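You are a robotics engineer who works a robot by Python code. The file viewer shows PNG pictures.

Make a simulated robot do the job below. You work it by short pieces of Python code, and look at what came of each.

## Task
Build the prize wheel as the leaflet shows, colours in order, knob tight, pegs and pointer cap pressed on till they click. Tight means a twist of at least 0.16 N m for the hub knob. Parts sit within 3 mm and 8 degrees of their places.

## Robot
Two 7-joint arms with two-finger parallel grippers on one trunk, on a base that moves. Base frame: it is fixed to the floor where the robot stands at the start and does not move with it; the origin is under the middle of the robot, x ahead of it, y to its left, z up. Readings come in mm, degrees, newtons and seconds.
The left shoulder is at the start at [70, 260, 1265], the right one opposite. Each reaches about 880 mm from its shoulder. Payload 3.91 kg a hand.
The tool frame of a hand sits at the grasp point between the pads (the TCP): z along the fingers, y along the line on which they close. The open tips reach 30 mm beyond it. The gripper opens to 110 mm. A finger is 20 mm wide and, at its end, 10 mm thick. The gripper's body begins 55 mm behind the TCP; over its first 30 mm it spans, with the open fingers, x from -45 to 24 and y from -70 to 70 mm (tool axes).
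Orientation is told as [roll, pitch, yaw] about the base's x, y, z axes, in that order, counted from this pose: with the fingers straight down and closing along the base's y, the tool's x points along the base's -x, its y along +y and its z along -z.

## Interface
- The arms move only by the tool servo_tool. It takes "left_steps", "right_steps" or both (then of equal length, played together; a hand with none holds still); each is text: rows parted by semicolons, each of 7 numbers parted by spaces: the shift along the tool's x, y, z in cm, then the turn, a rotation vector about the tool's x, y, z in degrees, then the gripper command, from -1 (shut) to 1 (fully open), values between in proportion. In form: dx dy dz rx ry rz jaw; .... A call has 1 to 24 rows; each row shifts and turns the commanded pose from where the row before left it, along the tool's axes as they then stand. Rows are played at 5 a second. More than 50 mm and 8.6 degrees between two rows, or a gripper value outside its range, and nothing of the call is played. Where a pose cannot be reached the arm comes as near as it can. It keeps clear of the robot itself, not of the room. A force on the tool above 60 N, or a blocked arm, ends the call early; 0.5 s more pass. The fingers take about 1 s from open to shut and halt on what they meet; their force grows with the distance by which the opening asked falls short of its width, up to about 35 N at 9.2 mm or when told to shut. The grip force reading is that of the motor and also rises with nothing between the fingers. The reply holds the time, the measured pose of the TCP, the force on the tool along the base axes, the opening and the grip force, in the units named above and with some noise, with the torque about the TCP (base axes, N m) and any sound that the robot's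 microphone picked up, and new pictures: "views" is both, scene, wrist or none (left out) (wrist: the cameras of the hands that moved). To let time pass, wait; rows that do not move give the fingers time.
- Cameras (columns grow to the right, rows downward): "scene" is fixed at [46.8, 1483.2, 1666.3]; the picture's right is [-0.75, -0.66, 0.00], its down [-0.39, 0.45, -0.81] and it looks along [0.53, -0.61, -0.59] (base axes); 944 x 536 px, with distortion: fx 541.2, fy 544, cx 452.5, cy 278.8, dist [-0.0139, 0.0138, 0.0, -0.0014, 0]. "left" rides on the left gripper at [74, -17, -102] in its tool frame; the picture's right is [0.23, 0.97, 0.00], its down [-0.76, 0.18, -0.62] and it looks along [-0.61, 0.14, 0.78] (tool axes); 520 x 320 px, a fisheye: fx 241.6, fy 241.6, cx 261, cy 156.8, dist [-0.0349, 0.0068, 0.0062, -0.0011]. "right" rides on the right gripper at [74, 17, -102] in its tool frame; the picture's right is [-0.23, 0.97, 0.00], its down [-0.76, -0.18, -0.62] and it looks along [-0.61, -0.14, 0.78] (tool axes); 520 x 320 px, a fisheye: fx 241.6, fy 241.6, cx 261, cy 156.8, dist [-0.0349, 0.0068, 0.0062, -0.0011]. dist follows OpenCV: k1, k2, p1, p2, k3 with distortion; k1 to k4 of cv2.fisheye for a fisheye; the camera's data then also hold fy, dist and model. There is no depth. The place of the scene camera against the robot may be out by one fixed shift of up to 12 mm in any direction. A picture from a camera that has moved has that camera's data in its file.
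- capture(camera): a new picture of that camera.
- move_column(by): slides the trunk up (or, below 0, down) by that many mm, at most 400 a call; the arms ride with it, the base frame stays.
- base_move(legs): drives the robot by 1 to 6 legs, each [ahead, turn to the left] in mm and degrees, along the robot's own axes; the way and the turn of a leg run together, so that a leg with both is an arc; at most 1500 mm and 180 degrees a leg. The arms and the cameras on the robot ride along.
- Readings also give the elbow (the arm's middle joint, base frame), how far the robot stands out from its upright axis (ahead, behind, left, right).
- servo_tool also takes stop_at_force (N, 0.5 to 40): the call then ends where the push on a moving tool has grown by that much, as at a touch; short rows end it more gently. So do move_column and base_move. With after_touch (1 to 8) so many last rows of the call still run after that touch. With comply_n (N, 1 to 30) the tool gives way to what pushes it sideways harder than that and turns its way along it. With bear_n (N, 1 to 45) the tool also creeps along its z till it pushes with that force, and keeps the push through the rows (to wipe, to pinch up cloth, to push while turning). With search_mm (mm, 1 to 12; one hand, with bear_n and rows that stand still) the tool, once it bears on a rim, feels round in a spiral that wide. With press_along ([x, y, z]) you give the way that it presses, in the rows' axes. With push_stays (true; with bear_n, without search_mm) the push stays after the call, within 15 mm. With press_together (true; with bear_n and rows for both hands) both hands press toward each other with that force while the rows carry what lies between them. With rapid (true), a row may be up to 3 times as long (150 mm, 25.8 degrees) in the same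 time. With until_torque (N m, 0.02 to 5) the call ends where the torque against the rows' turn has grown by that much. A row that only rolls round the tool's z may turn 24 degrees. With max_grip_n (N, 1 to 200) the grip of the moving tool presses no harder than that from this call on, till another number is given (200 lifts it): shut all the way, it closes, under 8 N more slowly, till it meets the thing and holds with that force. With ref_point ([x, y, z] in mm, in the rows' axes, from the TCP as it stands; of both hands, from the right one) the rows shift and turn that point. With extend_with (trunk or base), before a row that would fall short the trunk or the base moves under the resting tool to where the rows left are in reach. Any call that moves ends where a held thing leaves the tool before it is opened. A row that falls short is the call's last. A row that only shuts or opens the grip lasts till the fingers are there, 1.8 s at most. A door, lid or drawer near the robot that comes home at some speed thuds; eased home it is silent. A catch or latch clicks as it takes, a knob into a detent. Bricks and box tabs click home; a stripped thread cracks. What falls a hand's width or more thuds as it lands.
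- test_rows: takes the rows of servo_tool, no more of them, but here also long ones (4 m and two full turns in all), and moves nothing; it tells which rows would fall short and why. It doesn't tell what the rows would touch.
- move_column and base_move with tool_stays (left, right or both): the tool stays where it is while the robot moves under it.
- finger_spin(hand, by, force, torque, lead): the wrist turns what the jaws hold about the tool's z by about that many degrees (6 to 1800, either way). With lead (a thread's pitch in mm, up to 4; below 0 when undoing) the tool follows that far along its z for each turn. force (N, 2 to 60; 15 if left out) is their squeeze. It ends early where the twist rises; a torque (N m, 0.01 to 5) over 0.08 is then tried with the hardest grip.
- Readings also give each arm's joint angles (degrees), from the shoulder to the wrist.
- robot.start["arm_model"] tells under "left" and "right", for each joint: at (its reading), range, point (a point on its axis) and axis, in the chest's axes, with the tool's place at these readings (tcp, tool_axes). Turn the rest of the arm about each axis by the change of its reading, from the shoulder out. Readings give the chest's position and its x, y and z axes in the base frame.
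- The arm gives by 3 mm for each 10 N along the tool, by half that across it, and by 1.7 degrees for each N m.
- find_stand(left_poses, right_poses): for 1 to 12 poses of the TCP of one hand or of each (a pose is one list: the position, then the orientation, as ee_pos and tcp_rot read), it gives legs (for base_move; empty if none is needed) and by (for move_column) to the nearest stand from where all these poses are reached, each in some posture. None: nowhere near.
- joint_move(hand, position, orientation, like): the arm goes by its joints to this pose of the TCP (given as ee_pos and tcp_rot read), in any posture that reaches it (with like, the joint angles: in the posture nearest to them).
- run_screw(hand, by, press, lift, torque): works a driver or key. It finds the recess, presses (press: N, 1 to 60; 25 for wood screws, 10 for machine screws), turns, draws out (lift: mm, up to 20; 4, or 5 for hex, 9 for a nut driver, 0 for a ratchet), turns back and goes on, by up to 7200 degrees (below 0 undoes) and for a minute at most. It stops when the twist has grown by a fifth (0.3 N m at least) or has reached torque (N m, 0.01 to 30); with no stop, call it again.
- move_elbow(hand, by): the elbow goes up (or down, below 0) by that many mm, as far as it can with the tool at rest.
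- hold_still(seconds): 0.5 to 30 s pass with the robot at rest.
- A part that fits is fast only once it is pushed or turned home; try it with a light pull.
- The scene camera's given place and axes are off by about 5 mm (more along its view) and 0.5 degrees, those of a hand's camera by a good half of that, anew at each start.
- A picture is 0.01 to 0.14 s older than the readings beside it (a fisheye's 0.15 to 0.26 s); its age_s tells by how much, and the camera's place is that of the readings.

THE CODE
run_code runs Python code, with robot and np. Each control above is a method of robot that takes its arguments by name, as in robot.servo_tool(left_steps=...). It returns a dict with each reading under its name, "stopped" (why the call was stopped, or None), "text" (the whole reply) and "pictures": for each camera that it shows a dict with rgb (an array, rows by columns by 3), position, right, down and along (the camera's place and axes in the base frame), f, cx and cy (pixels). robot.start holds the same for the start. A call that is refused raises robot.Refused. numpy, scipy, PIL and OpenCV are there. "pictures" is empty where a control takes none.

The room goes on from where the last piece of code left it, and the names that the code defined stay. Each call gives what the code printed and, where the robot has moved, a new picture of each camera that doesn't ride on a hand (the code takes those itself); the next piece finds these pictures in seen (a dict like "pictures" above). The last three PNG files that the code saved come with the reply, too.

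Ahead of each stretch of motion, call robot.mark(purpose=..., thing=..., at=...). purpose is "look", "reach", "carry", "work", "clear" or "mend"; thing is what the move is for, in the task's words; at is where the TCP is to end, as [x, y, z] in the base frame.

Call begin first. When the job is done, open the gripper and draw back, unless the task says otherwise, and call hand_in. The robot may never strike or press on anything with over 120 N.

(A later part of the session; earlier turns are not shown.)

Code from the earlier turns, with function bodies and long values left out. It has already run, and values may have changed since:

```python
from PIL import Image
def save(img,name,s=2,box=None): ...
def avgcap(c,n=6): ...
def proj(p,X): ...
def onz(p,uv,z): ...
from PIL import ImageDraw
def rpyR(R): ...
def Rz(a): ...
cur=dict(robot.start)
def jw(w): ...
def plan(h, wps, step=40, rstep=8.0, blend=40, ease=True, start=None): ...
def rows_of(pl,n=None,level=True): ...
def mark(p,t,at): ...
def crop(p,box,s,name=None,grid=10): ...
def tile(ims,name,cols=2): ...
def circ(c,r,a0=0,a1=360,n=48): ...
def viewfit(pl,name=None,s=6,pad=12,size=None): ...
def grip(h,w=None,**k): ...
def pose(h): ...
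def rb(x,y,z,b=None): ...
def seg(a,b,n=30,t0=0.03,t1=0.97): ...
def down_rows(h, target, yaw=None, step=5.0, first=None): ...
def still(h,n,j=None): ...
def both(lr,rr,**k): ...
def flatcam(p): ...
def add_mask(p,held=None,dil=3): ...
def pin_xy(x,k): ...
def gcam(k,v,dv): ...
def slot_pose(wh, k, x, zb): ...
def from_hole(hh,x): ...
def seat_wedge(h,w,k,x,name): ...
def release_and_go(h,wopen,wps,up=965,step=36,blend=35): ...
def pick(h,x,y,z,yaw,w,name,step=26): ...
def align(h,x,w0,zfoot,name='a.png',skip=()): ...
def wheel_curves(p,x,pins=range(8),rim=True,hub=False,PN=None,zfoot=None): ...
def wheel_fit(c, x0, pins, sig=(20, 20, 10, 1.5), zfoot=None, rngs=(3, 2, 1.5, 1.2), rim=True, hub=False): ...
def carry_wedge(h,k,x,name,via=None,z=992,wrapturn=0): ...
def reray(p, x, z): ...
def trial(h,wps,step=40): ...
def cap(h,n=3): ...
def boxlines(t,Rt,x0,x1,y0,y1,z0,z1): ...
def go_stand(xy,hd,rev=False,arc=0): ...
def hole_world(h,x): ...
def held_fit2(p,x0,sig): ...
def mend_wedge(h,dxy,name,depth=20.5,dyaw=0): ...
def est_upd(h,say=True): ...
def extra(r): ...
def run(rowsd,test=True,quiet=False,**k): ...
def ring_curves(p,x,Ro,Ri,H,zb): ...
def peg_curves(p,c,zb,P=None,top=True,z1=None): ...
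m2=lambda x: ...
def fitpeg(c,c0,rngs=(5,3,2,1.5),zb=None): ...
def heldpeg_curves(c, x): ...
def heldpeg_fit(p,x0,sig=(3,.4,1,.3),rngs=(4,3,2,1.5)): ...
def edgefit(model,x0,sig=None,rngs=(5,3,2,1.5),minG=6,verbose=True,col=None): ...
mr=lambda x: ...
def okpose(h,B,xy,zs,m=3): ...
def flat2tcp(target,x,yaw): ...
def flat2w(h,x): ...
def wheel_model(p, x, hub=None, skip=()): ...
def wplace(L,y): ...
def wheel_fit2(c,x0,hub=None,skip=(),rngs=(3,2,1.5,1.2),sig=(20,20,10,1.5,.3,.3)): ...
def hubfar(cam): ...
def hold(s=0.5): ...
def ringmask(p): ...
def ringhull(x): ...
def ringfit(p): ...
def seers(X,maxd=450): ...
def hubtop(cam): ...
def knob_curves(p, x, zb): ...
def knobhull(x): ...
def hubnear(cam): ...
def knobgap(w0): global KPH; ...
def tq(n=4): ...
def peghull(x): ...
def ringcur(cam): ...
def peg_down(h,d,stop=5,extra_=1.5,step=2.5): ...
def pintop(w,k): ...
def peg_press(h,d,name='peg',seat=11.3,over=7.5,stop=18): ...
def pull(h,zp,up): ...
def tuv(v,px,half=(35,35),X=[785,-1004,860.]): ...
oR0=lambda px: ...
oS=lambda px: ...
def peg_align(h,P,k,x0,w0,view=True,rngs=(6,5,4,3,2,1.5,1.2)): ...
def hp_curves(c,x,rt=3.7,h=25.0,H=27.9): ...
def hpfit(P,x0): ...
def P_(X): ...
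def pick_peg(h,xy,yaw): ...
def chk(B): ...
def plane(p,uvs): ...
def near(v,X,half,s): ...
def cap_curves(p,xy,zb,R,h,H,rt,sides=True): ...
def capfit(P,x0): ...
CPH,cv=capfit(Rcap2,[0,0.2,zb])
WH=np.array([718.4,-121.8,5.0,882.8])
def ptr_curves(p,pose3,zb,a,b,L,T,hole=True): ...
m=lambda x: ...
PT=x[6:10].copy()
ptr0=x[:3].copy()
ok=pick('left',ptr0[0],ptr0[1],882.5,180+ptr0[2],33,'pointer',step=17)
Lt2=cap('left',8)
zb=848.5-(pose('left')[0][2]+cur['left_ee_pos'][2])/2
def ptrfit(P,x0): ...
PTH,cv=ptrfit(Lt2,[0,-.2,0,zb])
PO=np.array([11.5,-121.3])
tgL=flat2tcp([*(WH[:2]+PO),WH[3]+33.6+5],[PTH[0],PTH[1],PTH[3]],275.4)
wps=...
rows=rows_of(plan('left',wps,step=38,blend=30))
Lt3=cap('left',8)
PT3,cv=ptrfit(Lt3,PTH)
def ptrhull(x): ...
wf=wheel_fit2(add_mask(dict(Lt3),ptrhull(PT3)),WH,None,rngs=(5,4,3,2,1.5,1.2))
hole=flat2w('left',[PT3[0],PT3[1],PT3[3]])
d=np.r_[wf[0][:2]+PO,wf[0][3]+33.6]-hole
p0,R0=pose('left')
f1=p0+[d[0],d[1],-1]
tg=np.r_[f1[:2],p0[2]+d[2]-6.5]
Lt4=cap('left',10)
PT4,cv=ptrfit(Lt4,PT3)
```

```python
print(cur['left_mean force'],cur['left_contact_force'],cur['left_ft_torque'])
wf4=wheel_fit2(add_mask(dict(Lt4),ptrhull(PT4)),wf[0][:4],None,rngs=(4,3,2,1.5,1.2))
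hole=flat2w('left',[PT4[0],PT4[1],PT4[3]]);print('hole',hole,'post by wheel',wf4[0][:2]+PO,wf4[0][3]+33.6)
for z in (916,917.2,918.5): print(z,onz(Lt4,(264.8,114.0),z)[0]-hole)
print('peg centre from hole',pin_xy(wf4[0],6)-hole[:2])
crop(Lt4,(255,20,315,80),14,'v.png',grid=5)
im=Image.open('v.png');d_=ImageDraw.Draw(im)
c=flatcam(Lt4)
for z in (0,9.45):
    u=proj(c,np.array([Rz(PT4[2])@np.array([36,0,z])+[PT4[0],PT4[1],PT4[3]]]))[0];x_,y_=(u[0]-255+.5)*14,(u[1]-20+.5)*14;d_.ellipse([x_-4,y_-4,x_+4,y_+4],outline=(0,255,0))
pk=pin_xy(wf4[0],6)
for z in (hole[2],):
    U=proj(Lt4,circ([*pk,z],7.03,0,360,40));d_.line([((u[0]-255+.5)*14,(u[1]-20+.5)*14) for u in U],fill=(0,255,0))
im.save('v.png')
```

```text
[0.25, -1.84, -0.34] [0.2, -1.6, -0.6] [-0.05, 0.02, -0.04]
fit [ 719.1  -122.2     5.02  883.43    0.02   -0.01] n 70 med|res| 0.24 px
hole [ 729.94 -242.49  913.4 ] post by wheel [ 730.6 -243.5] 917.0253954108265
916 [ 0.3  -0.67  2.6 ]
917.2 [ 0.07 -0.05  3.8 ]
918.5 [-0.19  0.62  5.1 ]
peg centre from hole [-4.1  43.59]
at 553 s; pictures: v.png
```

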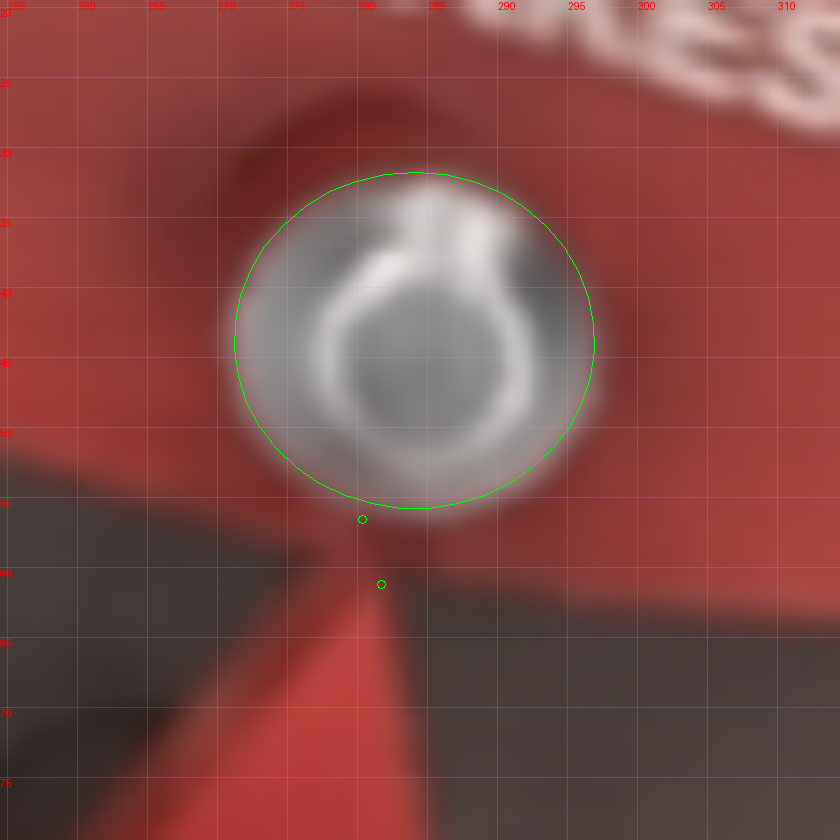

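```python
p0,R0=pose('left');dz=wf4[0][3]+14.3-hole[2]
f1=p0+[0.35,-0.9,-0.3];tg=np.r_[f1[:2],p0[2]+dz-1.5];print(dz)
mark('carry','pointer',tg)
z0=cur['left_ee_pos'][2]
rows=rows_of(plan('left',[(f1,None,None)],step=5,ease=False))+rows_of(plan('left',[(tg,None,None)],step=2.2,ease=False,start=(f1,R0)),level=False)
r=run({'left':rows+still('left',2)},stop_at_force=5)
print('went',z0-cur['left_ee_pos'][2],'of',-dz)
hold()
Lt5=cap('left',10);print(cur['left_mean force'])
crop(Lt5,(225,0,325,145),6.5,'v.png',grid=0)
```

```text
-15.6728747034158
  innov left [-0.3  0.4  0. ] [-0.21  0.08 -0.  ]
left p [729.7, -243.8, 940.3] rot [-0.1, -0.2, -84.4] F [0.0, 1.3, 0.5] T [0.01, -0.01, -0.02] w 20.9 34.5 q [94, -10, -115, 64, -68, 15, 103]
  t 554.5 base [215.2, -17.0, -21.1] chest z 1263.5 stopped stopped in row 7 (left hand): the force on the tool changed by as much as was asked; the commanded pose now lies on the row's line, as far along as the tool got
went 5.900000000000091 of 15.6728747034158
[0.0, -0.06, 1.04]
at 555 s; pictures: scene, v.png
```

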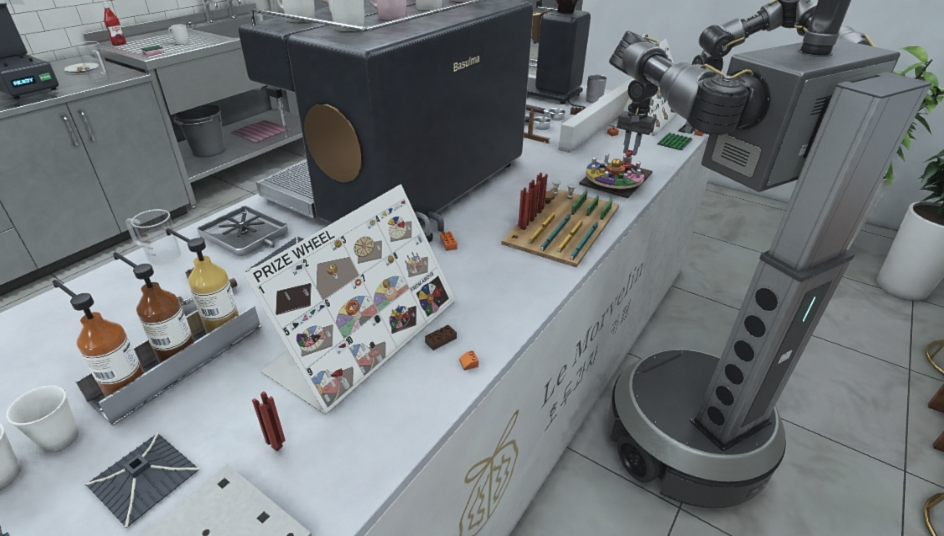

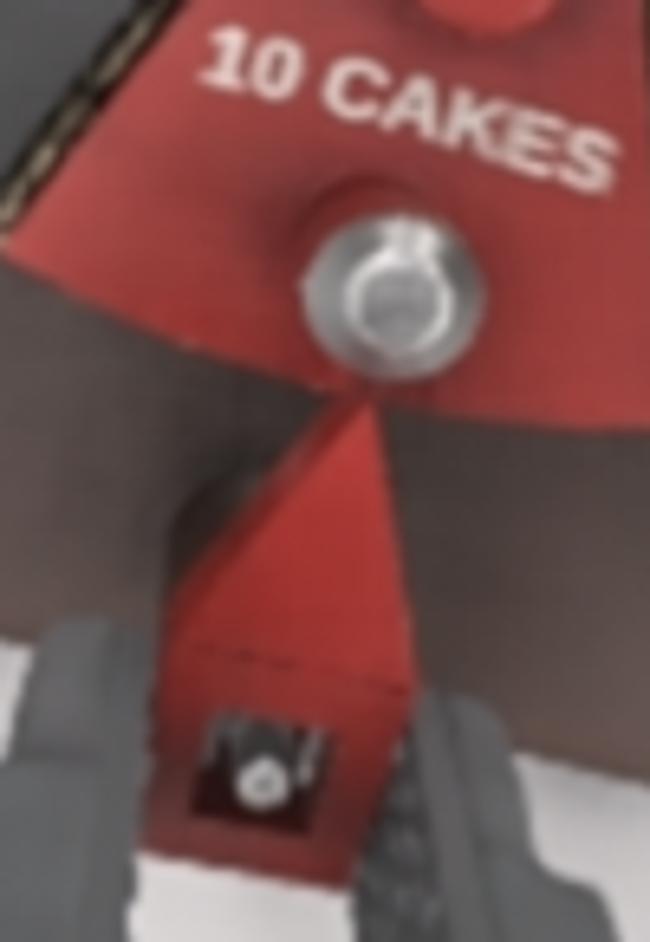

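```python
PT5,cv=ptrfit(Lt5,PT4)
c=flatcam(Lt5);c.pop('mask',None)
def m(x):
    b=x[5];z=PT5[3]+9.45;W=lambda u,v:Rz(PT5[2])@np.array([u,v,0.])+[x[0],x[1],z]
    H=[(-b,-b),(b,-b),(b,b),(-b,b)]
    return [(c,seg(W(*H[i]),W(*H[(i+1)%4]),8,.15,.85)) for i in range(4)]+[(c,circ([x[2],x[3],z],x[4],0,360,16))]
u=onz(c,(264.8,119.8),PT5[3]+9.45)[0]
x=edgefit(m,[PT5[0],PT5[1],u[0],u[1],2.2,5.4],sig=(1,1,1,1,.5,.5),rngs=(2,1.5,1.2),minG=2.5)
viewfit(m(x),'v.png',size=800)
print('pin minus hole, flat',x[2:4]-x[:2],'world',flat2w('left',[x[2],x[3],0])-flat2w('left',[x[0],x[1],0]), 'outline centre',PT5[:2])
wf5=wheel_fit2(add_mask(dict(Lt5),ptrhull(PT5)),wf4[0][:4],None,rngs=(4,3,2,1.5,1.2))
print('post by wheel minus hole',np.r_[wf5[0][:2]+PO,wf5[0][3]+33.6]-flat2w('left',[PT5[0],PT5[1],PT5[3]]))
```

```text
fit [ 0.88 -0.32 -0.35] n 50 med|res| 0.21 px
fit [ 0.74 -0.31 -0.1  -0.69  2.22  5.67] n 46 med|res| 0.11 px
pin minus hole, flat [-0.84 -0.38] world [ 0.46 -0.8   0.  ] outline centre [ 0.88 -0.32]
fit [ 719.06 -121.9     4.9   883.95   -0.05   -0.08] n 71 med|res| 0.21 px
post by wheel minus hole [ 0.46 -0.06 10.05]
at 555 s; pictures: v.png
```

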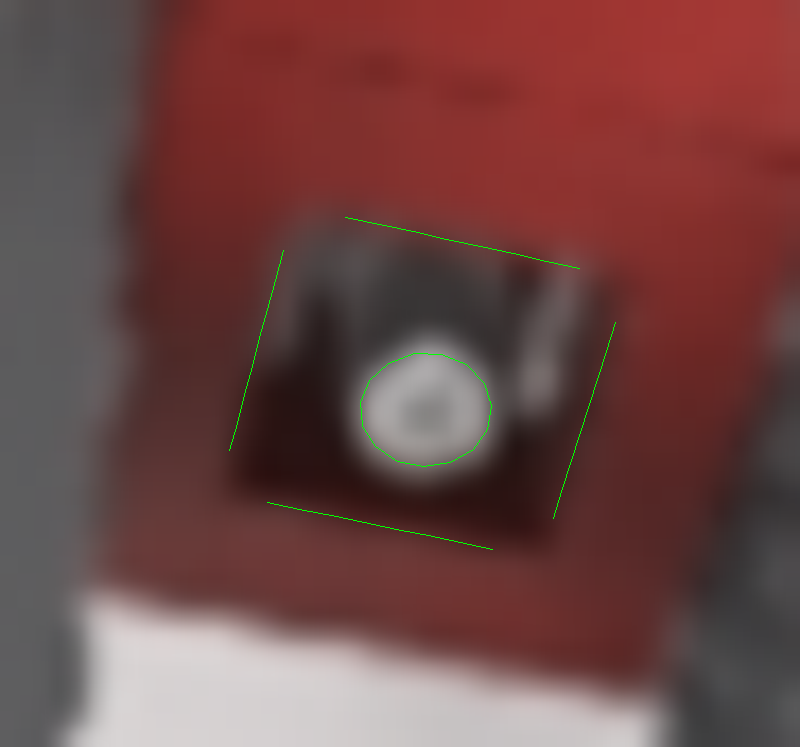

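```python
p0,R0=pose('left')
f1=p0+[0.42,-0.6,0.6];tg=np.r_[f1[:2],p0[2]-9.8-1.8]
mark('mend','pointer',tg)
z0=cur['left_ee_pos'][2]
rows=rows_of(plan('left',[(f1,None,None)],step=5,ease=False))+still('left',1)+rows_of(plan('left',[(tg,None,None)],step=1.8,ease=False,start=(f1,R0)),level=False)
r=run({'left':rows+still('left',2)},stop_at_force=5)
print('went',z0-cur['left_ee_pos'][2],'of 9.8')
hold()
Lt6=cap('left',10);print(cur['left_mean force'])
crop(Lt6,(225,0,325,145),6.5,'v.png',grid=0)
```

```text
innov left [-1.5 -0.9  0. ] [ 0.22 -0.18 -0.2 ]
left p [728.8, -245.5, 929.9] rot [0.2, 0.2, -84.6] F [0.2, -0.2, 1.1] T [-0.02, 0.03, 0.03] w 20.9 35.3 q [93, -11, -116, 62, -68, 15, 102]
  t 557.9 base [215.2, -17.0, -21.1] chest z 1263.5 stopped stopped in row 12 (left hand): the force on the tool changed by as much as was asked; the commanded pose now lies on the row's line, as far along as the tool got
went 10.399999999999977 of 9.8
[0.04, -0.34, 0.32]
at 558 s; pictures: scene, v.png
```

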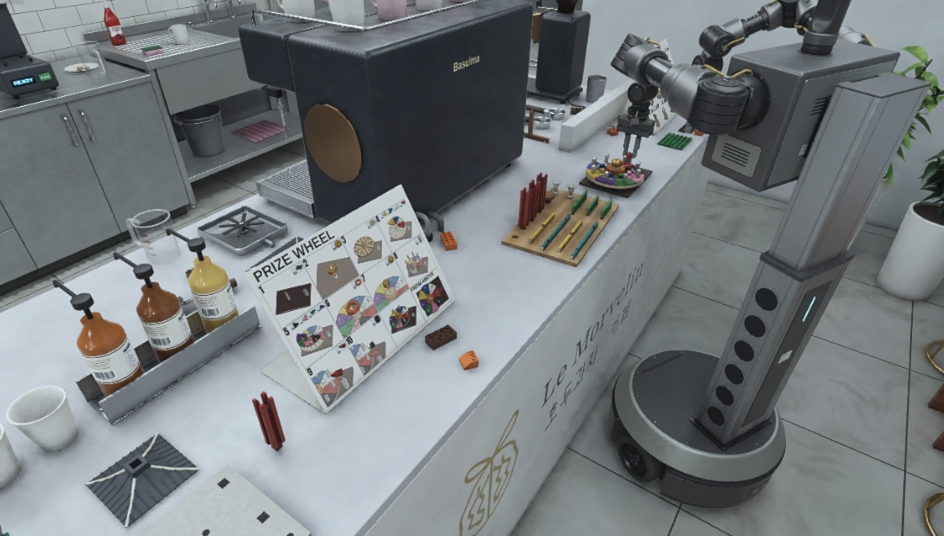

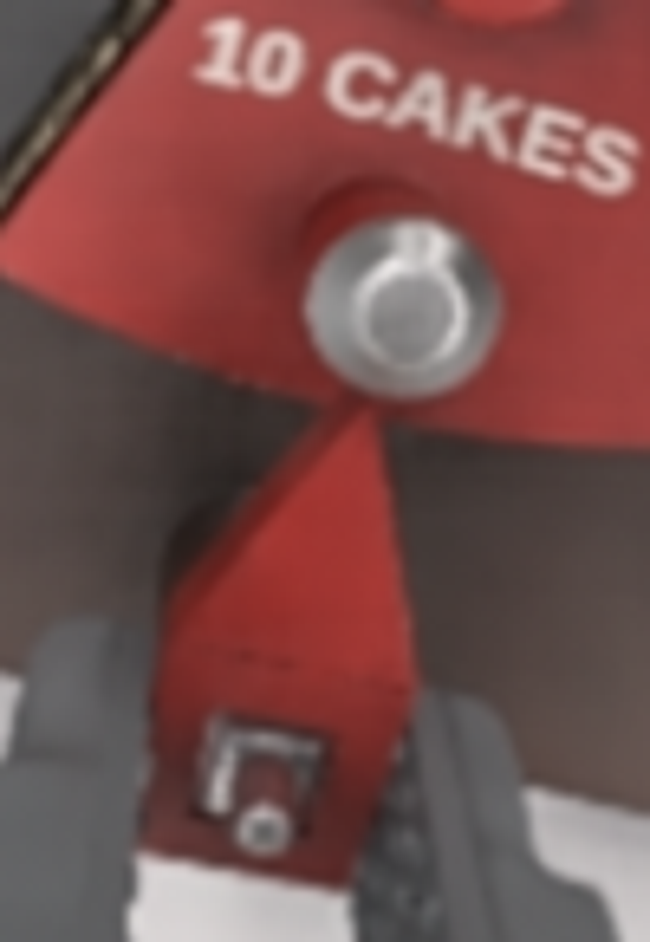

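```python
WH=np.array([718.8,-122.0,4.95,883.3])
mark('clear','pointer',rb(400,280,1060))
grip('left',29,quiet=True)
p0=pose('left')[0]
lr=rows_of(plan('left',[([p0[0],p0[1],980],275.4,jw(29)),([p0[0]-4,p0[1]+45,1015],274,jw(40)),(rb(400,280,1060),255,jw(70))],step=38,blend=30))
tgR=flat2tcp([*(WH[:2]+PO),WH[3]+33.6+4.5],CPH,185);print(tgR)
rr=still('right',6)+rows_of(plan('right',[([tgR[0]-8,tgR[1]-12,992],184,None),(tgR,185,None)],step=30,blend=28))
print(len(lr),len(rr))
mark('carry','pointer cap',tgR)
r=both(lr,rr+still('right',2))
hold()
Rt=cap('right',10);save(Rt['rgb'],'v3.png',s=2)
CP2,cv=capfit(Rt,CPH);viewfit(cv,'v2.png',size=500)
def caphull(x): return [np.vstack([circ([x[0],x[1],x[2]],10,0,360,16),circ([x[0],x[1],x[2]+15],10,0,360,16)])]
Q=add_mask(dict(Rt),caphull(CP2))
wf=wheel_fit2(Q,WH,None,rngs=(5,4,3,2,1.5,1.2));viewfit(wf[1],'v.png',size=900)
print('post by wheel minus cap',np.r_[wf[0][:2]+PO,wf[0][3]+33.6]-flat2w('right',CP2))
```

```text
innov left [-0.6 -0.7 -0.2] [ 0.37 -0.12 -0.06]
[ 730.67 -243.52  956.74]
12 16
  innov left [ 1.1 -0.5  0.2] [-0.03 -0.1   0.  ]
  innov right [ 1.7 -0.4  0.4] [-0.03  0.3  -0.2 ]
left p [690.3, 99.7, 1060.2] rot [0.1, 0.0, -105.0] F [-0.2, -0.1, 0.0] T [0.0, 0.03, 0.01] w 69.3 0.1 q [119, 43, -118, 135, -70, 10, 95]
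right p [732.4, -243.9, 957.1] rot [0.0, -0.3, -175.2] F [-0.8, -0.6, 0.5] T [0.01, -0.02, 0.03] w 18.9 35.2 q [101, -3, -122, 77, -60, 18, -34]
  t 563.0 base [215.2, -17.0, -21.1] chest z 1264.6 stopped None
fit [-0.25  0.21] n 39 med|res| 0.25 px
fit [ 716.08 -121.86    5.18  882.62   -0.11   -0.09] n 241 med|res| 0.16 px
post by wheel minus cap [-3.07  0.25 -5.24]
at 563 s; pictures: scene, v3.png, v2.png, v.png
```

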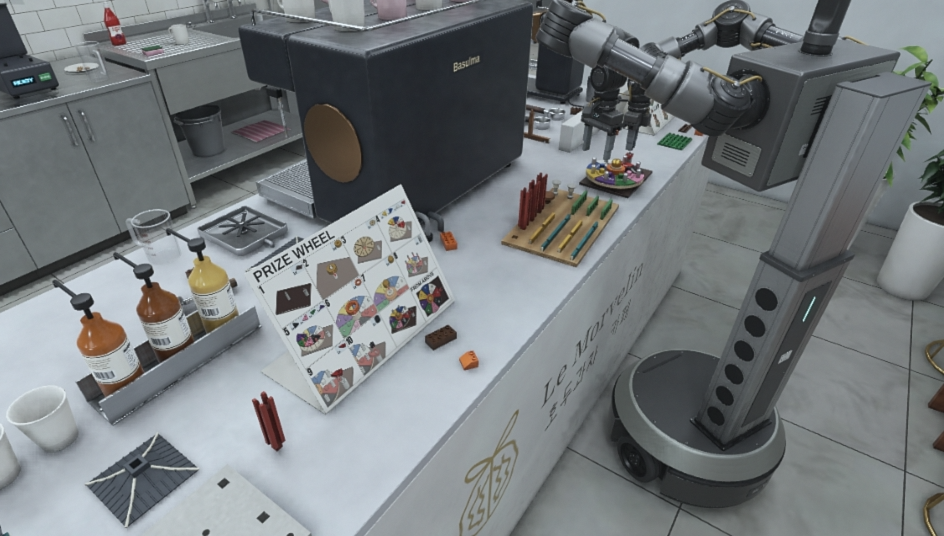

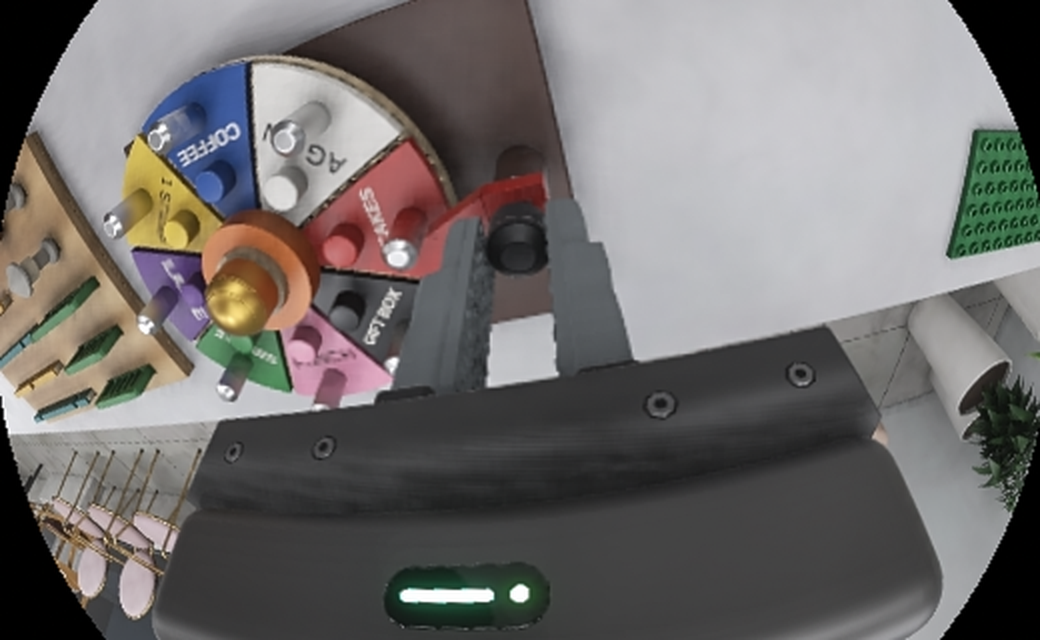

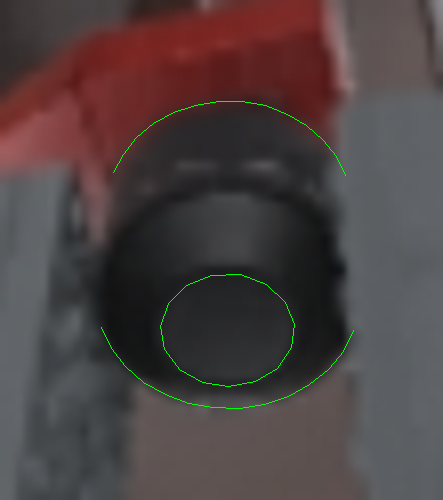

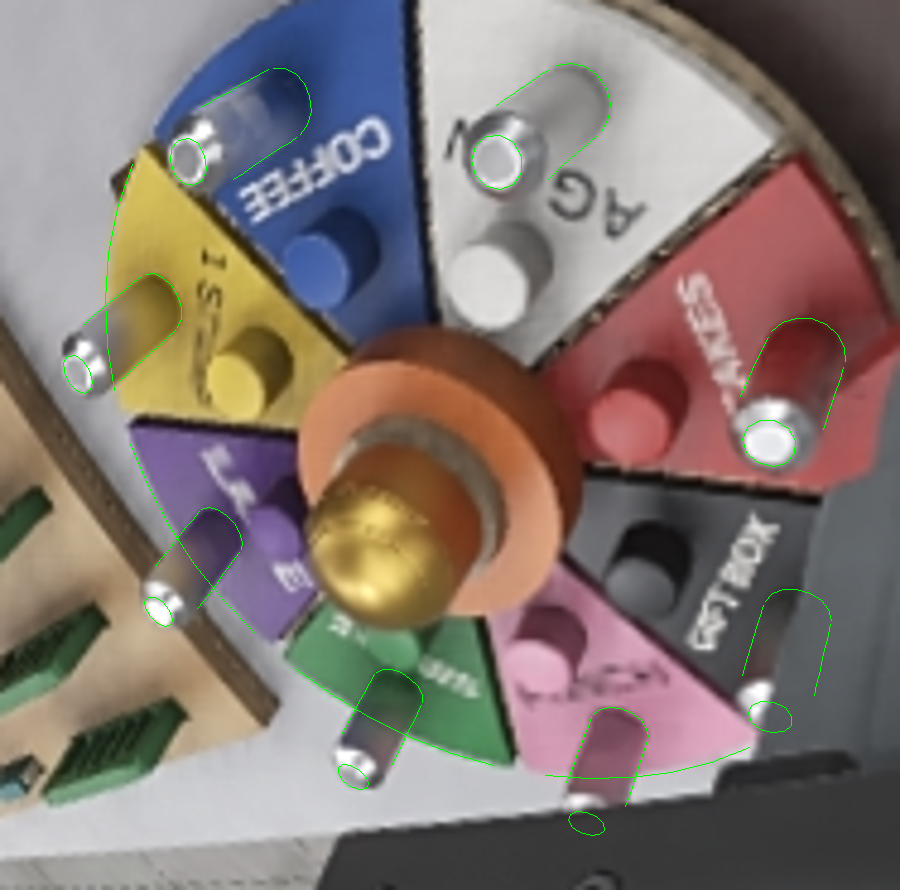

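```python
def postfit(P,w,xc,name='v.png'):
    Q=add_mask(dict(P),caphull(xc),dil=2);zs=w[3]+14.3
    def m(x):
        R_=Rz(x[2]);W=lambda u,v,z:R_@np.array([u,v,0.])+[x[0],x[1],zs+z]
        out=[seg(W(-11,-11,z),W(11,-11,z),12,.1,.9) for z in (0,9.45)]+[seg(W(11,-11,z),W(36,0,z),12,.1,.8) for z in (0,9.45)]
        out+=[seg(W(-11,-11,9.45),W(-11,0,9.45),8,.05,.9),seg(W(-11,-11,0),W(-11,-11,9.45),6,.1,.9)]
        return [(Q,L) for L in out]
    x=edgefit(m,[*(w[:2]+PO),95.4],sig=(2,2,1),rngs=(3,2,1.5,1.2),minG=3)
    viewfit(m(x),name,size=800);return x
xp=postfit(Rt,wf[0],CP2,'v2.png')
cb=flat2w('right',CP2);print('by pointer',xp[:2]-cb[:2],'by wheel',wf[0][:2]+PO-cb[:2])
d=np.r_[(xp[:2]+wf[0][:2]+PO)/2,wf[0][3]+33.6]-cb
p0=pose('right')[0];f1=p0+[d[0],d[1],d[2]+2.8]
r=run({'right':down_rows('right',f1)+still('right',1)})
hold()
Rt2=cap('right',10)
CP3,cv=capfit(Rt2,CP2)
wf=wheel_fit2(add_mask(dict(Rt2),caphull(CP3)),wf[0][:4],None,rngs=(4,3,2,1.5,1.2))
xp=postfit(Rt2,wf[0],CP3)
cb=flat2w('right',CP3);print('by pointer',xp[:2]-cb[:2],'by wheel',np.r_[wf[0][:2]+PO,wf[0][3]+33.6]-cb)
```

```text
fit [ 727.35 -243.05   95.56] n 52 med|res| 0.21 px
by pointer [-3.29  0.37] by wheel [-3.07  0.25]
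  innov right [ 2.4 -0.5 -0.3] [-0.02  0.2  -0.17]
right p [730.2, -243.8, 954.1] rot [0.0, -0.2, -175.2] F [-0.2, 0.4, -0.3] T [0.01, 0.01, -0.02] w 18.9 35.0 q [101, -3, -122, 78, -60, 18, -34]
  t 564.1 base [215.2, -17.0, -21.1] chest z 1264.6 stopped None
fit [-0.42  0.23] n 37 med|res| 0.26 px
fit [ 717.08 -121.35    5.17  882.43   -0.18   -0.07] n 246 med|res| 0.19 px
fit [ 728.27 -242.55   95.71] n 59 med|res| 0.18 px
by pointer [0.62 0.61] by wheel [ 0.92  0.51 -2.95]
at 565 s; pictures: scene, v2.png, v.png
```

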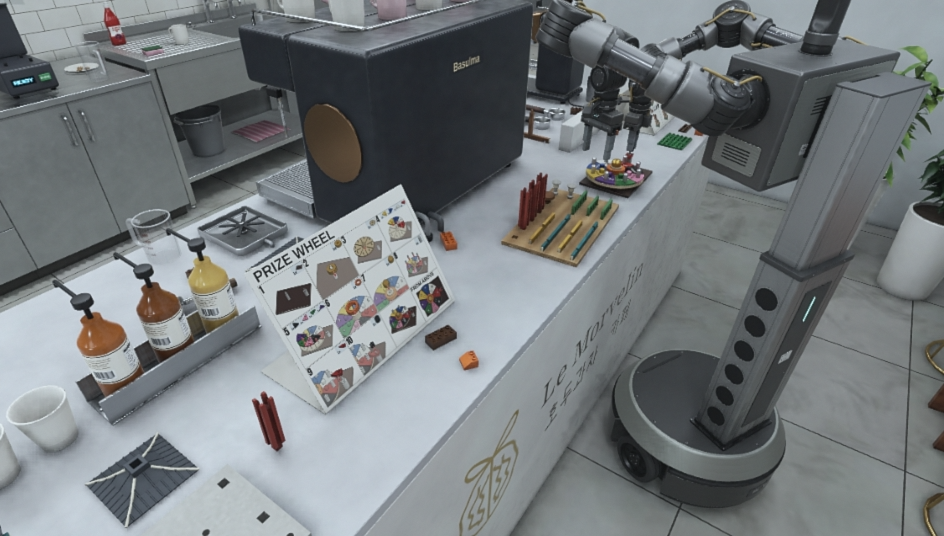

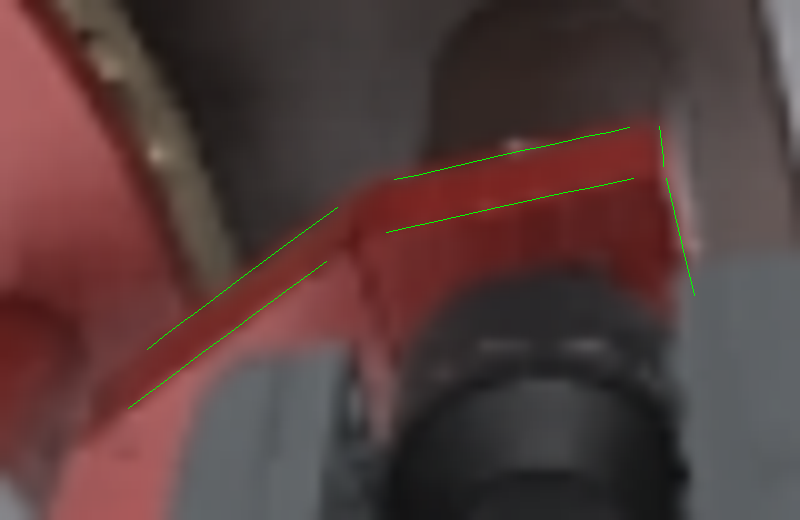

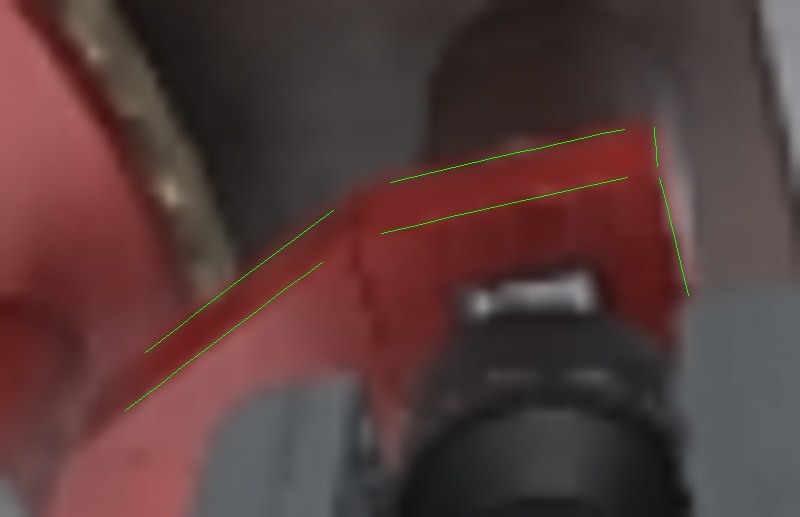

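```python
d=np.array([0.8,0.5,-2.5])
zp,snap,r=peg_press('right',d,name='pointer cap',seat=9.6,over=6.5,stop=20)
print(r['stopped'],cur['right_contact_force'])
```

```text
innov right [-0.3 -0.   0. ] [-0.06 -0.51 -0.24]
right p [728.6, -242.9, 950.1] rot [0.1, 0.5, -175.3] F [2.0, -0.4, -1.1] T [-0.05, -0.02, 0.01] w 18.9 34.8 q [101, -3, -122, 78, -60, 16, -33]
  t 567.1 base [215.2, -17.0, -21.1] chest z 1264.3 stopped stopped in row 10 (right hand): the force on the tool changed by as much as was asked; the commanded pose now lies on the row's line, as far along as the tool got
on by 1.4 of 9.6 no sound
stopped in row 10 (right hand): the force on the tool changed by as much as was asked; the commanded pose now lies on the row's line, as far along as the tool got [2.0, -0.4, -1.1]
at 567 s; pictures: scene
```

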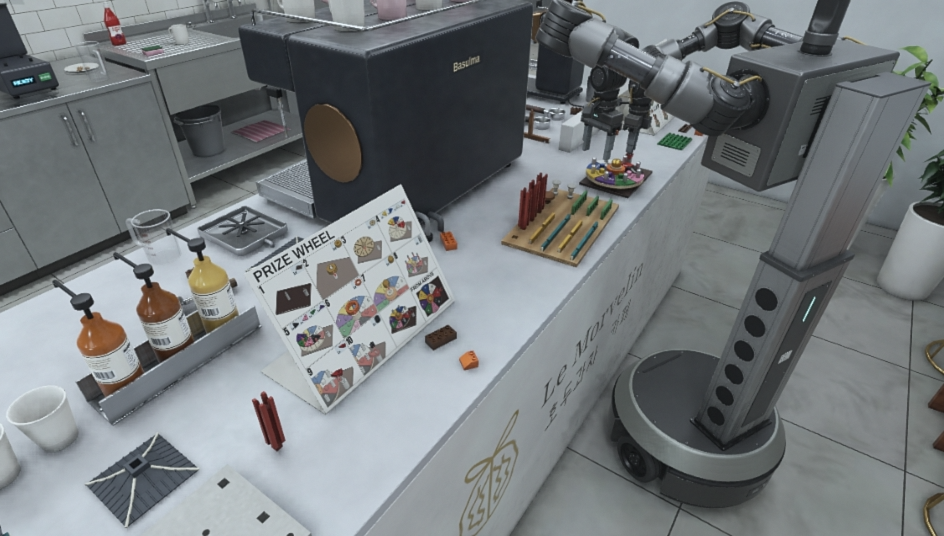

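```python
hold()
Rt3=cap('right',10)
CP4,cv=capfit(Rt3,CP3);viewfit(cv,'v2.png',size=600)
wf=wheel_fit2(add_mask(dict(Rt3),caphull(CP4)),wf[0][:4],None,rngs=(4,3,2,1.5,1.2))
xp=postfit(Rt3,wf[0],CP4)
cb=flat2w('right',CP4);print('by pointer',xp[:2]-cb[:2],'by wheel',np.r_[wf[0][:2]+PO,wf[0][3]+33.6]-cb,cur['right_mean force'])
tile([crop(Rt2,(232,80,288,145),10),crop(Rt3,(232,80,288,145),10)],'v3.png',2)
```

```text
fit [-0.18  0.18] n 39 med|res| 0.19 px
fit [ 716.76 -121.35    5.15  883.31   -0.04    0.42] n 237 med|res| 0.19 px
fit [ 728.41 -242.52   95.63] n 48 med|res| 0.20 px
by pointer [-0.25  0.21] by wheel [-0.4   0.08  2.13] [1.49, -0.47, -0.02]
at 568 s; pictures: scene, v2.png, v.png, v3.png
```

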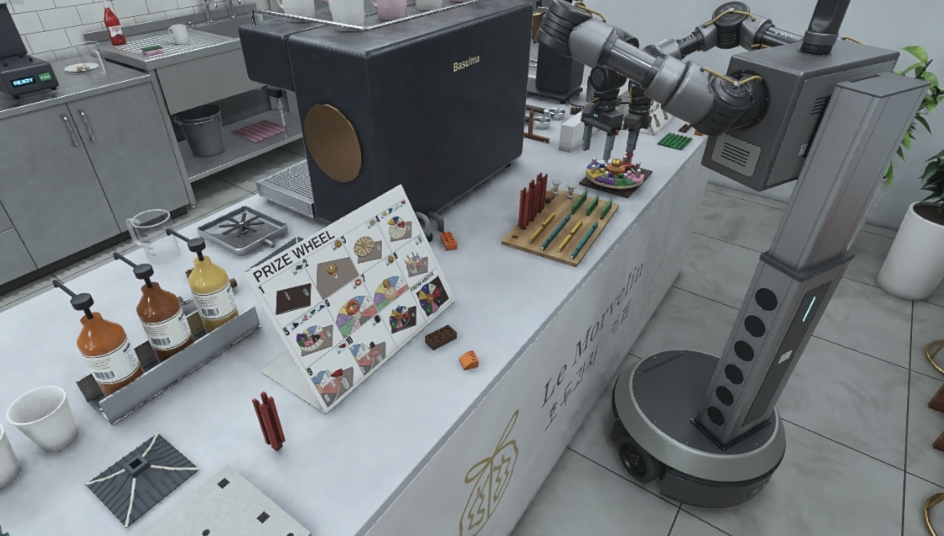

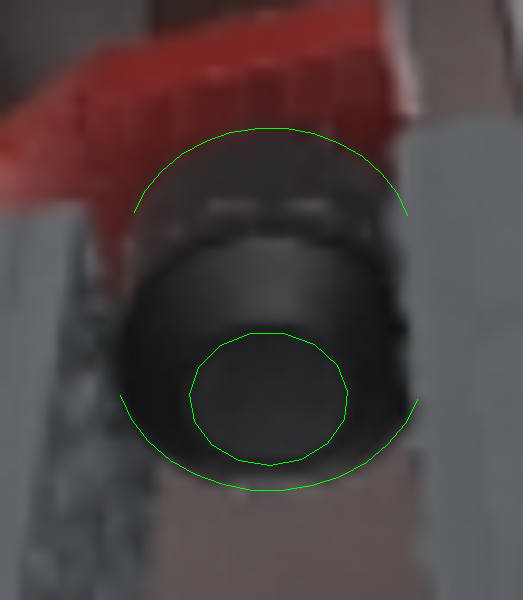

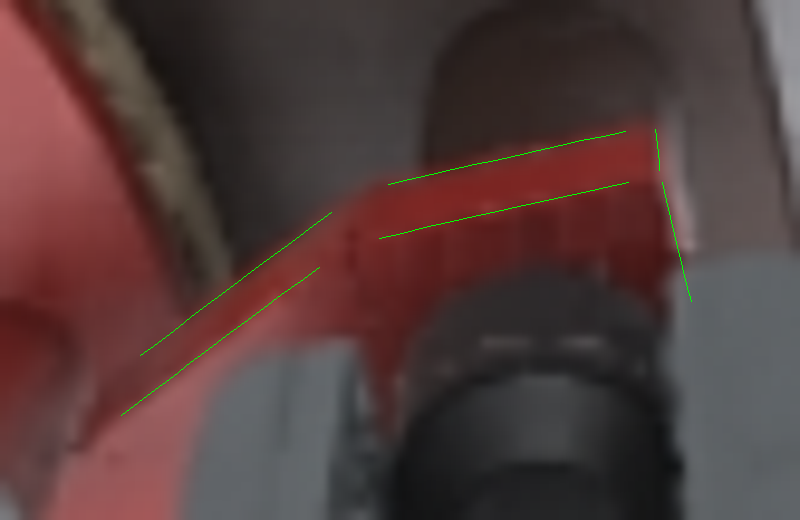

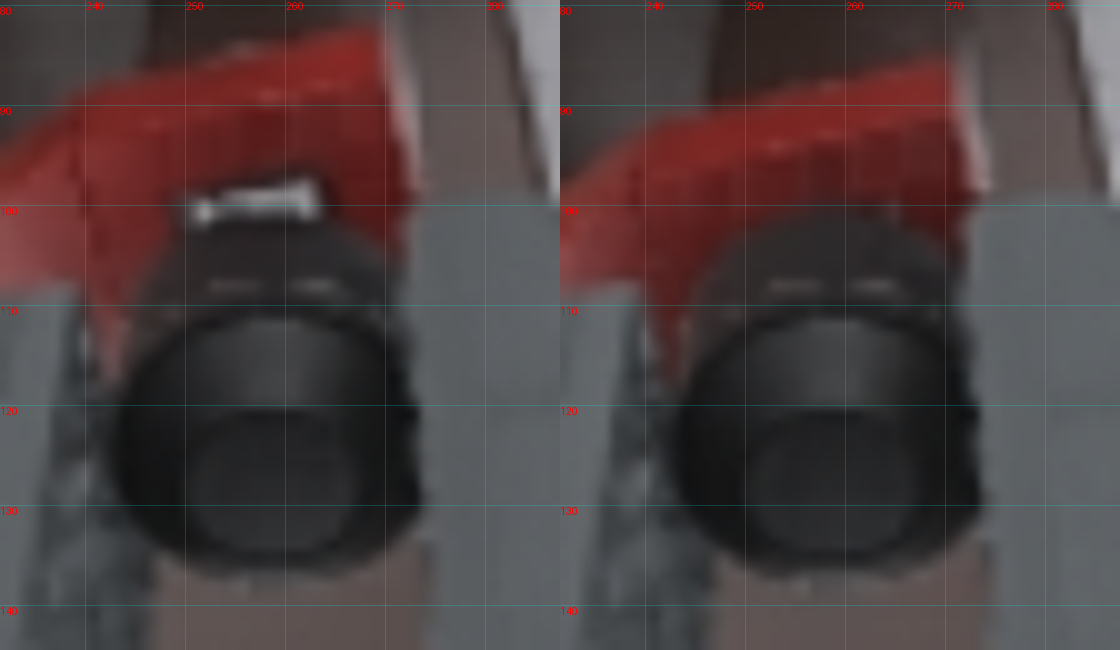

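```python
mark('mend','pointer cap',[728.6,-242.9,942])
z0=cur['right_ee_pos'][2]
r=run({'right':still('right',6)},test=False,bear_n=16,search_mm=2)
print(z0-cur['right_ee_pos'][2],r['text'][-500:])
```

```text
> the right tool went since the first touch: [0.6, 0.2, -0.1]
right p [729.4, -242.3, 945.0] rot [0.1, 0.2, -176.2] F [0.1, 0.6, 9.5] T [0.02, 0.03, -0.02] w 18.9 34.2 q [99, -3, -121, 76, -61, 16, -34]
  t 585.5 base [215.1, -17.0, -21.1] chest z 1264.6 stopped None
5.399999999999977 t_joint angles: [99.0, -2.7, -121.0, 76.5, -61.1, 15.6, -34.0]
right_elbow: [558.1, -380.1, 1305.8]
right joints allow a turn about the tool's z of: [220.0, -150.0]
the right tool went since the first touch: [0.6, 0.2, -0.1]
trunk travel left (down, up): [-775.0, 165.0]
robot x, y, heading: [215.1, -17.0, -21.1]
stands out: [655.0, 284.0, 574.0, 324.0]
chest position: [218.4, -16.7, 1264.6]
chest axes: [[0.9339, -0.3577, 0.0006], [0.3577, 0.9339, -0.0004], [-0.0004, 0.0006, 1.0]]
stops so far: 1
at 586 s; pictures: scene
```

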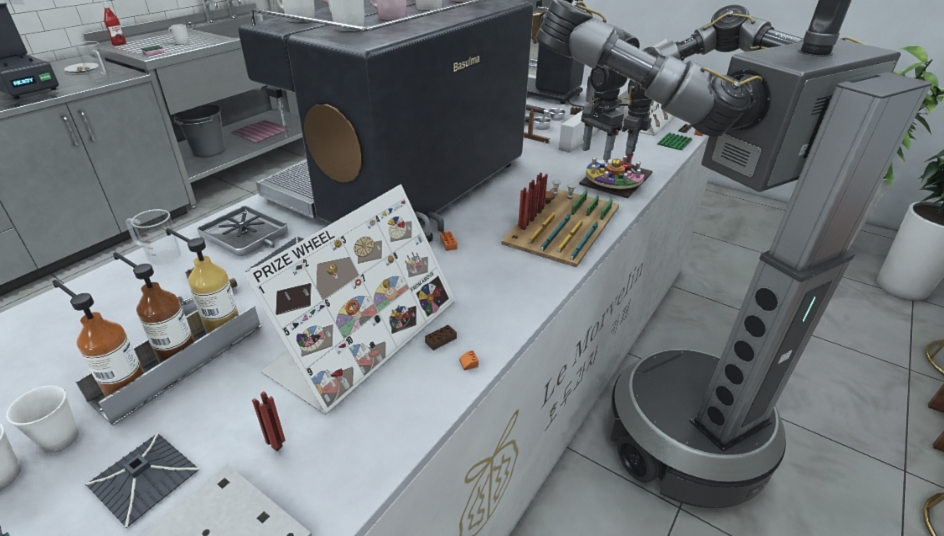

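```python
mark('work','pointer cap',[729.2,-242.4,942])
z0=cur['right_ee_pos'][2]
r=run({'right':[np.r_[0,0,0.11,0,0,0,-1] for i in range(6)]+still('right',2)},test=False,stop_at_force=14)
print(z0-cur['right_ee_pos'][2],'on by',zp-cur['right_ee_pos'][2],r['text'][-200:])
```

```text
> heard: snap
  innov right [-0.7 -1.6  5. ] [ 0.12 -0.29  1.  ]
right p [728.7, -243.9, 943.4] rot [0.0, 0.5, -175.2] F [-0.8, 0.1, 20.5] T [0.02, 0.08, 0.05] w 18.9 35.1 q [99, -3, -121, 76, -61, 16, -35]
  t 587.3 base [215.2, -17.0, -21.1] chest z 1264.7 stopped None
1.6000000000000227 on by 8.100000000000023 ]
stands out: [655.0, 284.0, 574.0, 325.0]
chest position: [217.8, -17.0, 1264.7]
chest axes: [[0.9337, -0.3579, 0.0018], [0.3579, 0.9338, -0.0002], [-0.0016, 0.0008, 1.0]]
heard: snap
stops so far: 1
at 587 s; pictures: scene
```

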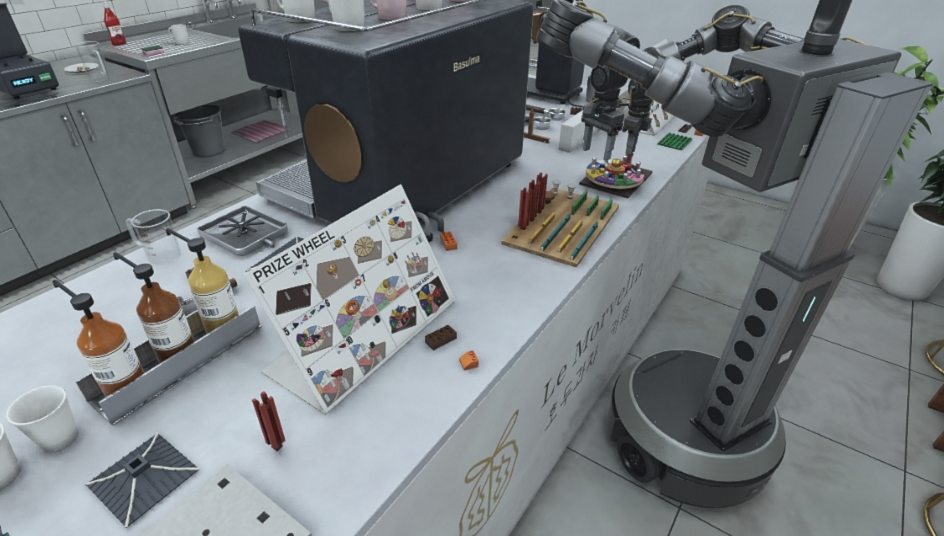

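```python
pull('right',zp,9.7)
hold()
Rt4=cap('right',10)
CP5,cv=capfit(Rt4,CP4)
wf=wheel_fit2(add_mask(dict(Rt4),caphull(CP5)),wf[0][:4],None,rngs=(5,4,3,2,1.5,1.2))
xp=postfit(Rt4,wf[0],CP5)
cb=flat2w('right',CP5);print('by pointer',xp[:2]-cb[:2],'cap underside over the pointer face',cb[2]-(wf[0][3]+14.3+9.45),cur['right_mean force'])
```

```text
innov right [-0.2 -0.9 -7.2] [ 0.15 -0.04  0.6 ]
  (estimate reset) right
pull: on by 8.1 mean force [-0.64, 1.93, -0.64] None
fit [0.09 0.21] n 40 med|res| 0.29 px
fit [ 717.13 -122.22    5.03  883.09   -0.18   -0.08] n 220 med|res| 0.18 px
fit [ 728.22 -243.32   95.69] n 37 med|res| 0.12 px
by pointer [-0.9   0.39] cap underside over the pointer face 1.2207283037539582 [-0.55, 2.77, -0.55]
at 589 s; pictures: scene, v.png
```

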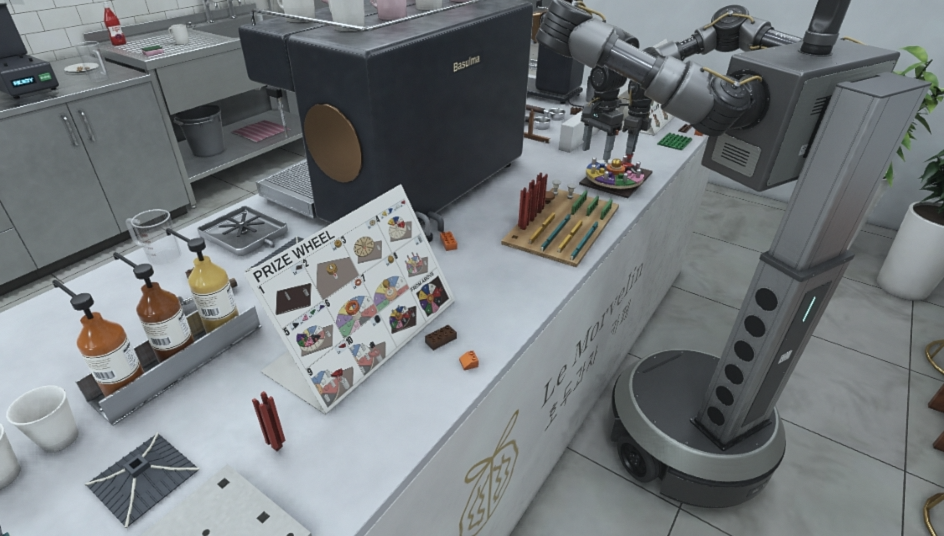

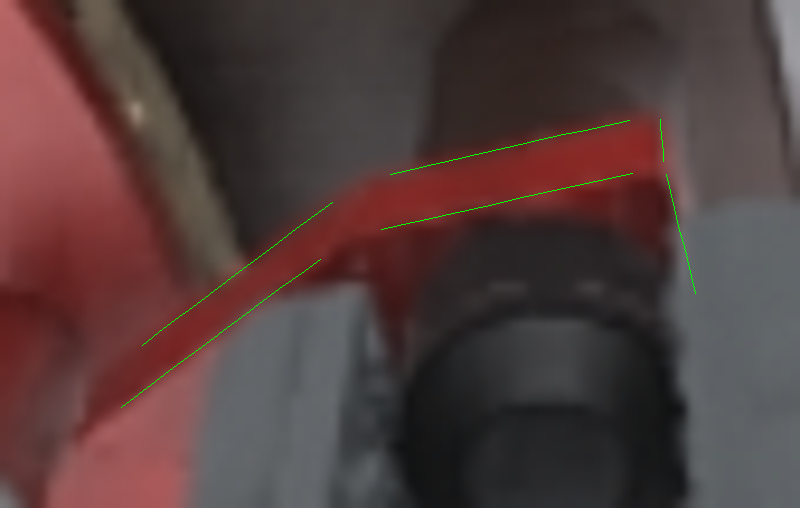

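```python
r=run({'right':[np.r_[0,0,-0.08,0,0,0,-1]]+still('right',3)},test=False)
print('on by',zp-cur['right_ee_pos'][2],cur['right_mean force'])
```

```text
innov right [ 0.1  0.  -0.8] [-0.11  0.09 -0.  ]
right p [728.9, -244.0, 943.4] rot [0.0, 0.3, -175.1] F [-1.3, 2.0, -2.0] T [0.07, -0.04, 0.04] w 18.9 34.9 q [99, -3, -121, 77, -61, 16, -35]
  t 589.8 base [215.2, -17.0, -21.1] chest z 1264.2 stopped None
on by 8.100000000000023 [-2.09, 2.07, -1.91]
at 590 s; pictures: scene
```

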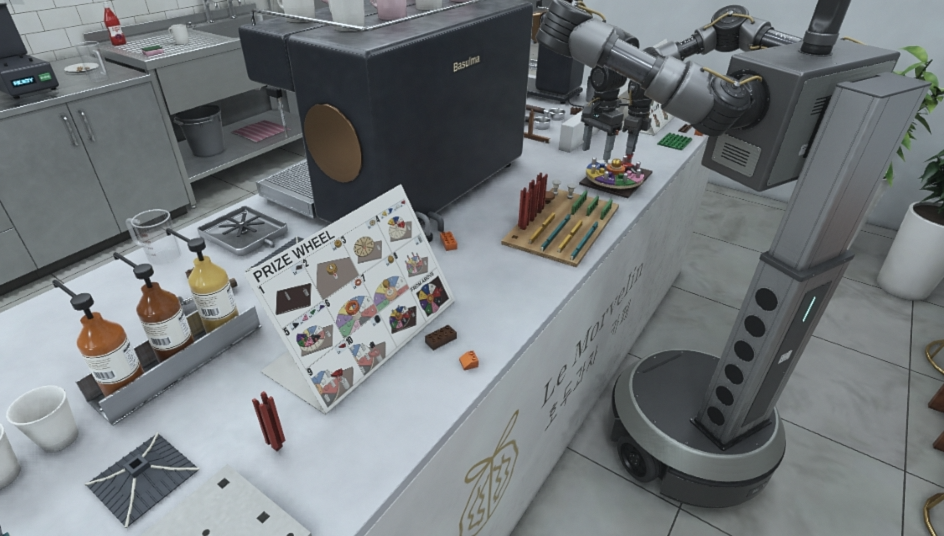

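```python
mark('clear','pointer cap',[640,-370,1050])
grip('right',26,quiet=True)
p0=pose('right')[0]
rr=rows_of(plan('right',[([p0[0],p0[1],990],185,jw(26)),([p0[0]-15,p0[1]-25,1020],183,jw(45)),([640,-370,1050],175,jw(70))],step=30,blend=22))
r=run({'right':rr+still('right',1,jw(70))})
hold()
Rf_=cap('right',10);Lf_=cap('left',10)
tile([Image.fromarray(Lf_['rgb']).resize((936,576),Image.BICUBIC),Image.fromarray(Rf_['rgb']).resize((936,576),Image.BICUBIC)],'v.png',1)
wfR=wheel_fit2(add_mask(dict(Rf_)),WH,None,rngs=(4,3,2,1.5,1.2));viewfit(wfR[1],'v2.png',size=900)
Sn=avgcap('scene',8);crop(Sn,(570,135,680,205),11,'v3.png',grid=0)
```

```text
innov right [ 0.8 -1.6  0.8] [-0.06  0.05 -0.  ]
  innov right [0.3 0.4 1.8] [ 0.12  0.19 -0.  ]
right p [640.3, -369.6, 1051.8] rot [-0.1, -0.2, 175.0] F [0.4, 0.0, 0.3] T [-0.02, -0.01, -0.01] w 70.1 0.0 q [113, 22, -117, 104, -68, 16, -26]
  t 593.4 base [215.2, -17.0, -21.1] chest z 1263.2 stopped None
fit [ 717.97 -121.88    4.82  881.49   -0.46   -0.12] n 294 med|res| 0.18 px
at 594 s; pictures: scene, v.png, v2.png, v3.png
```

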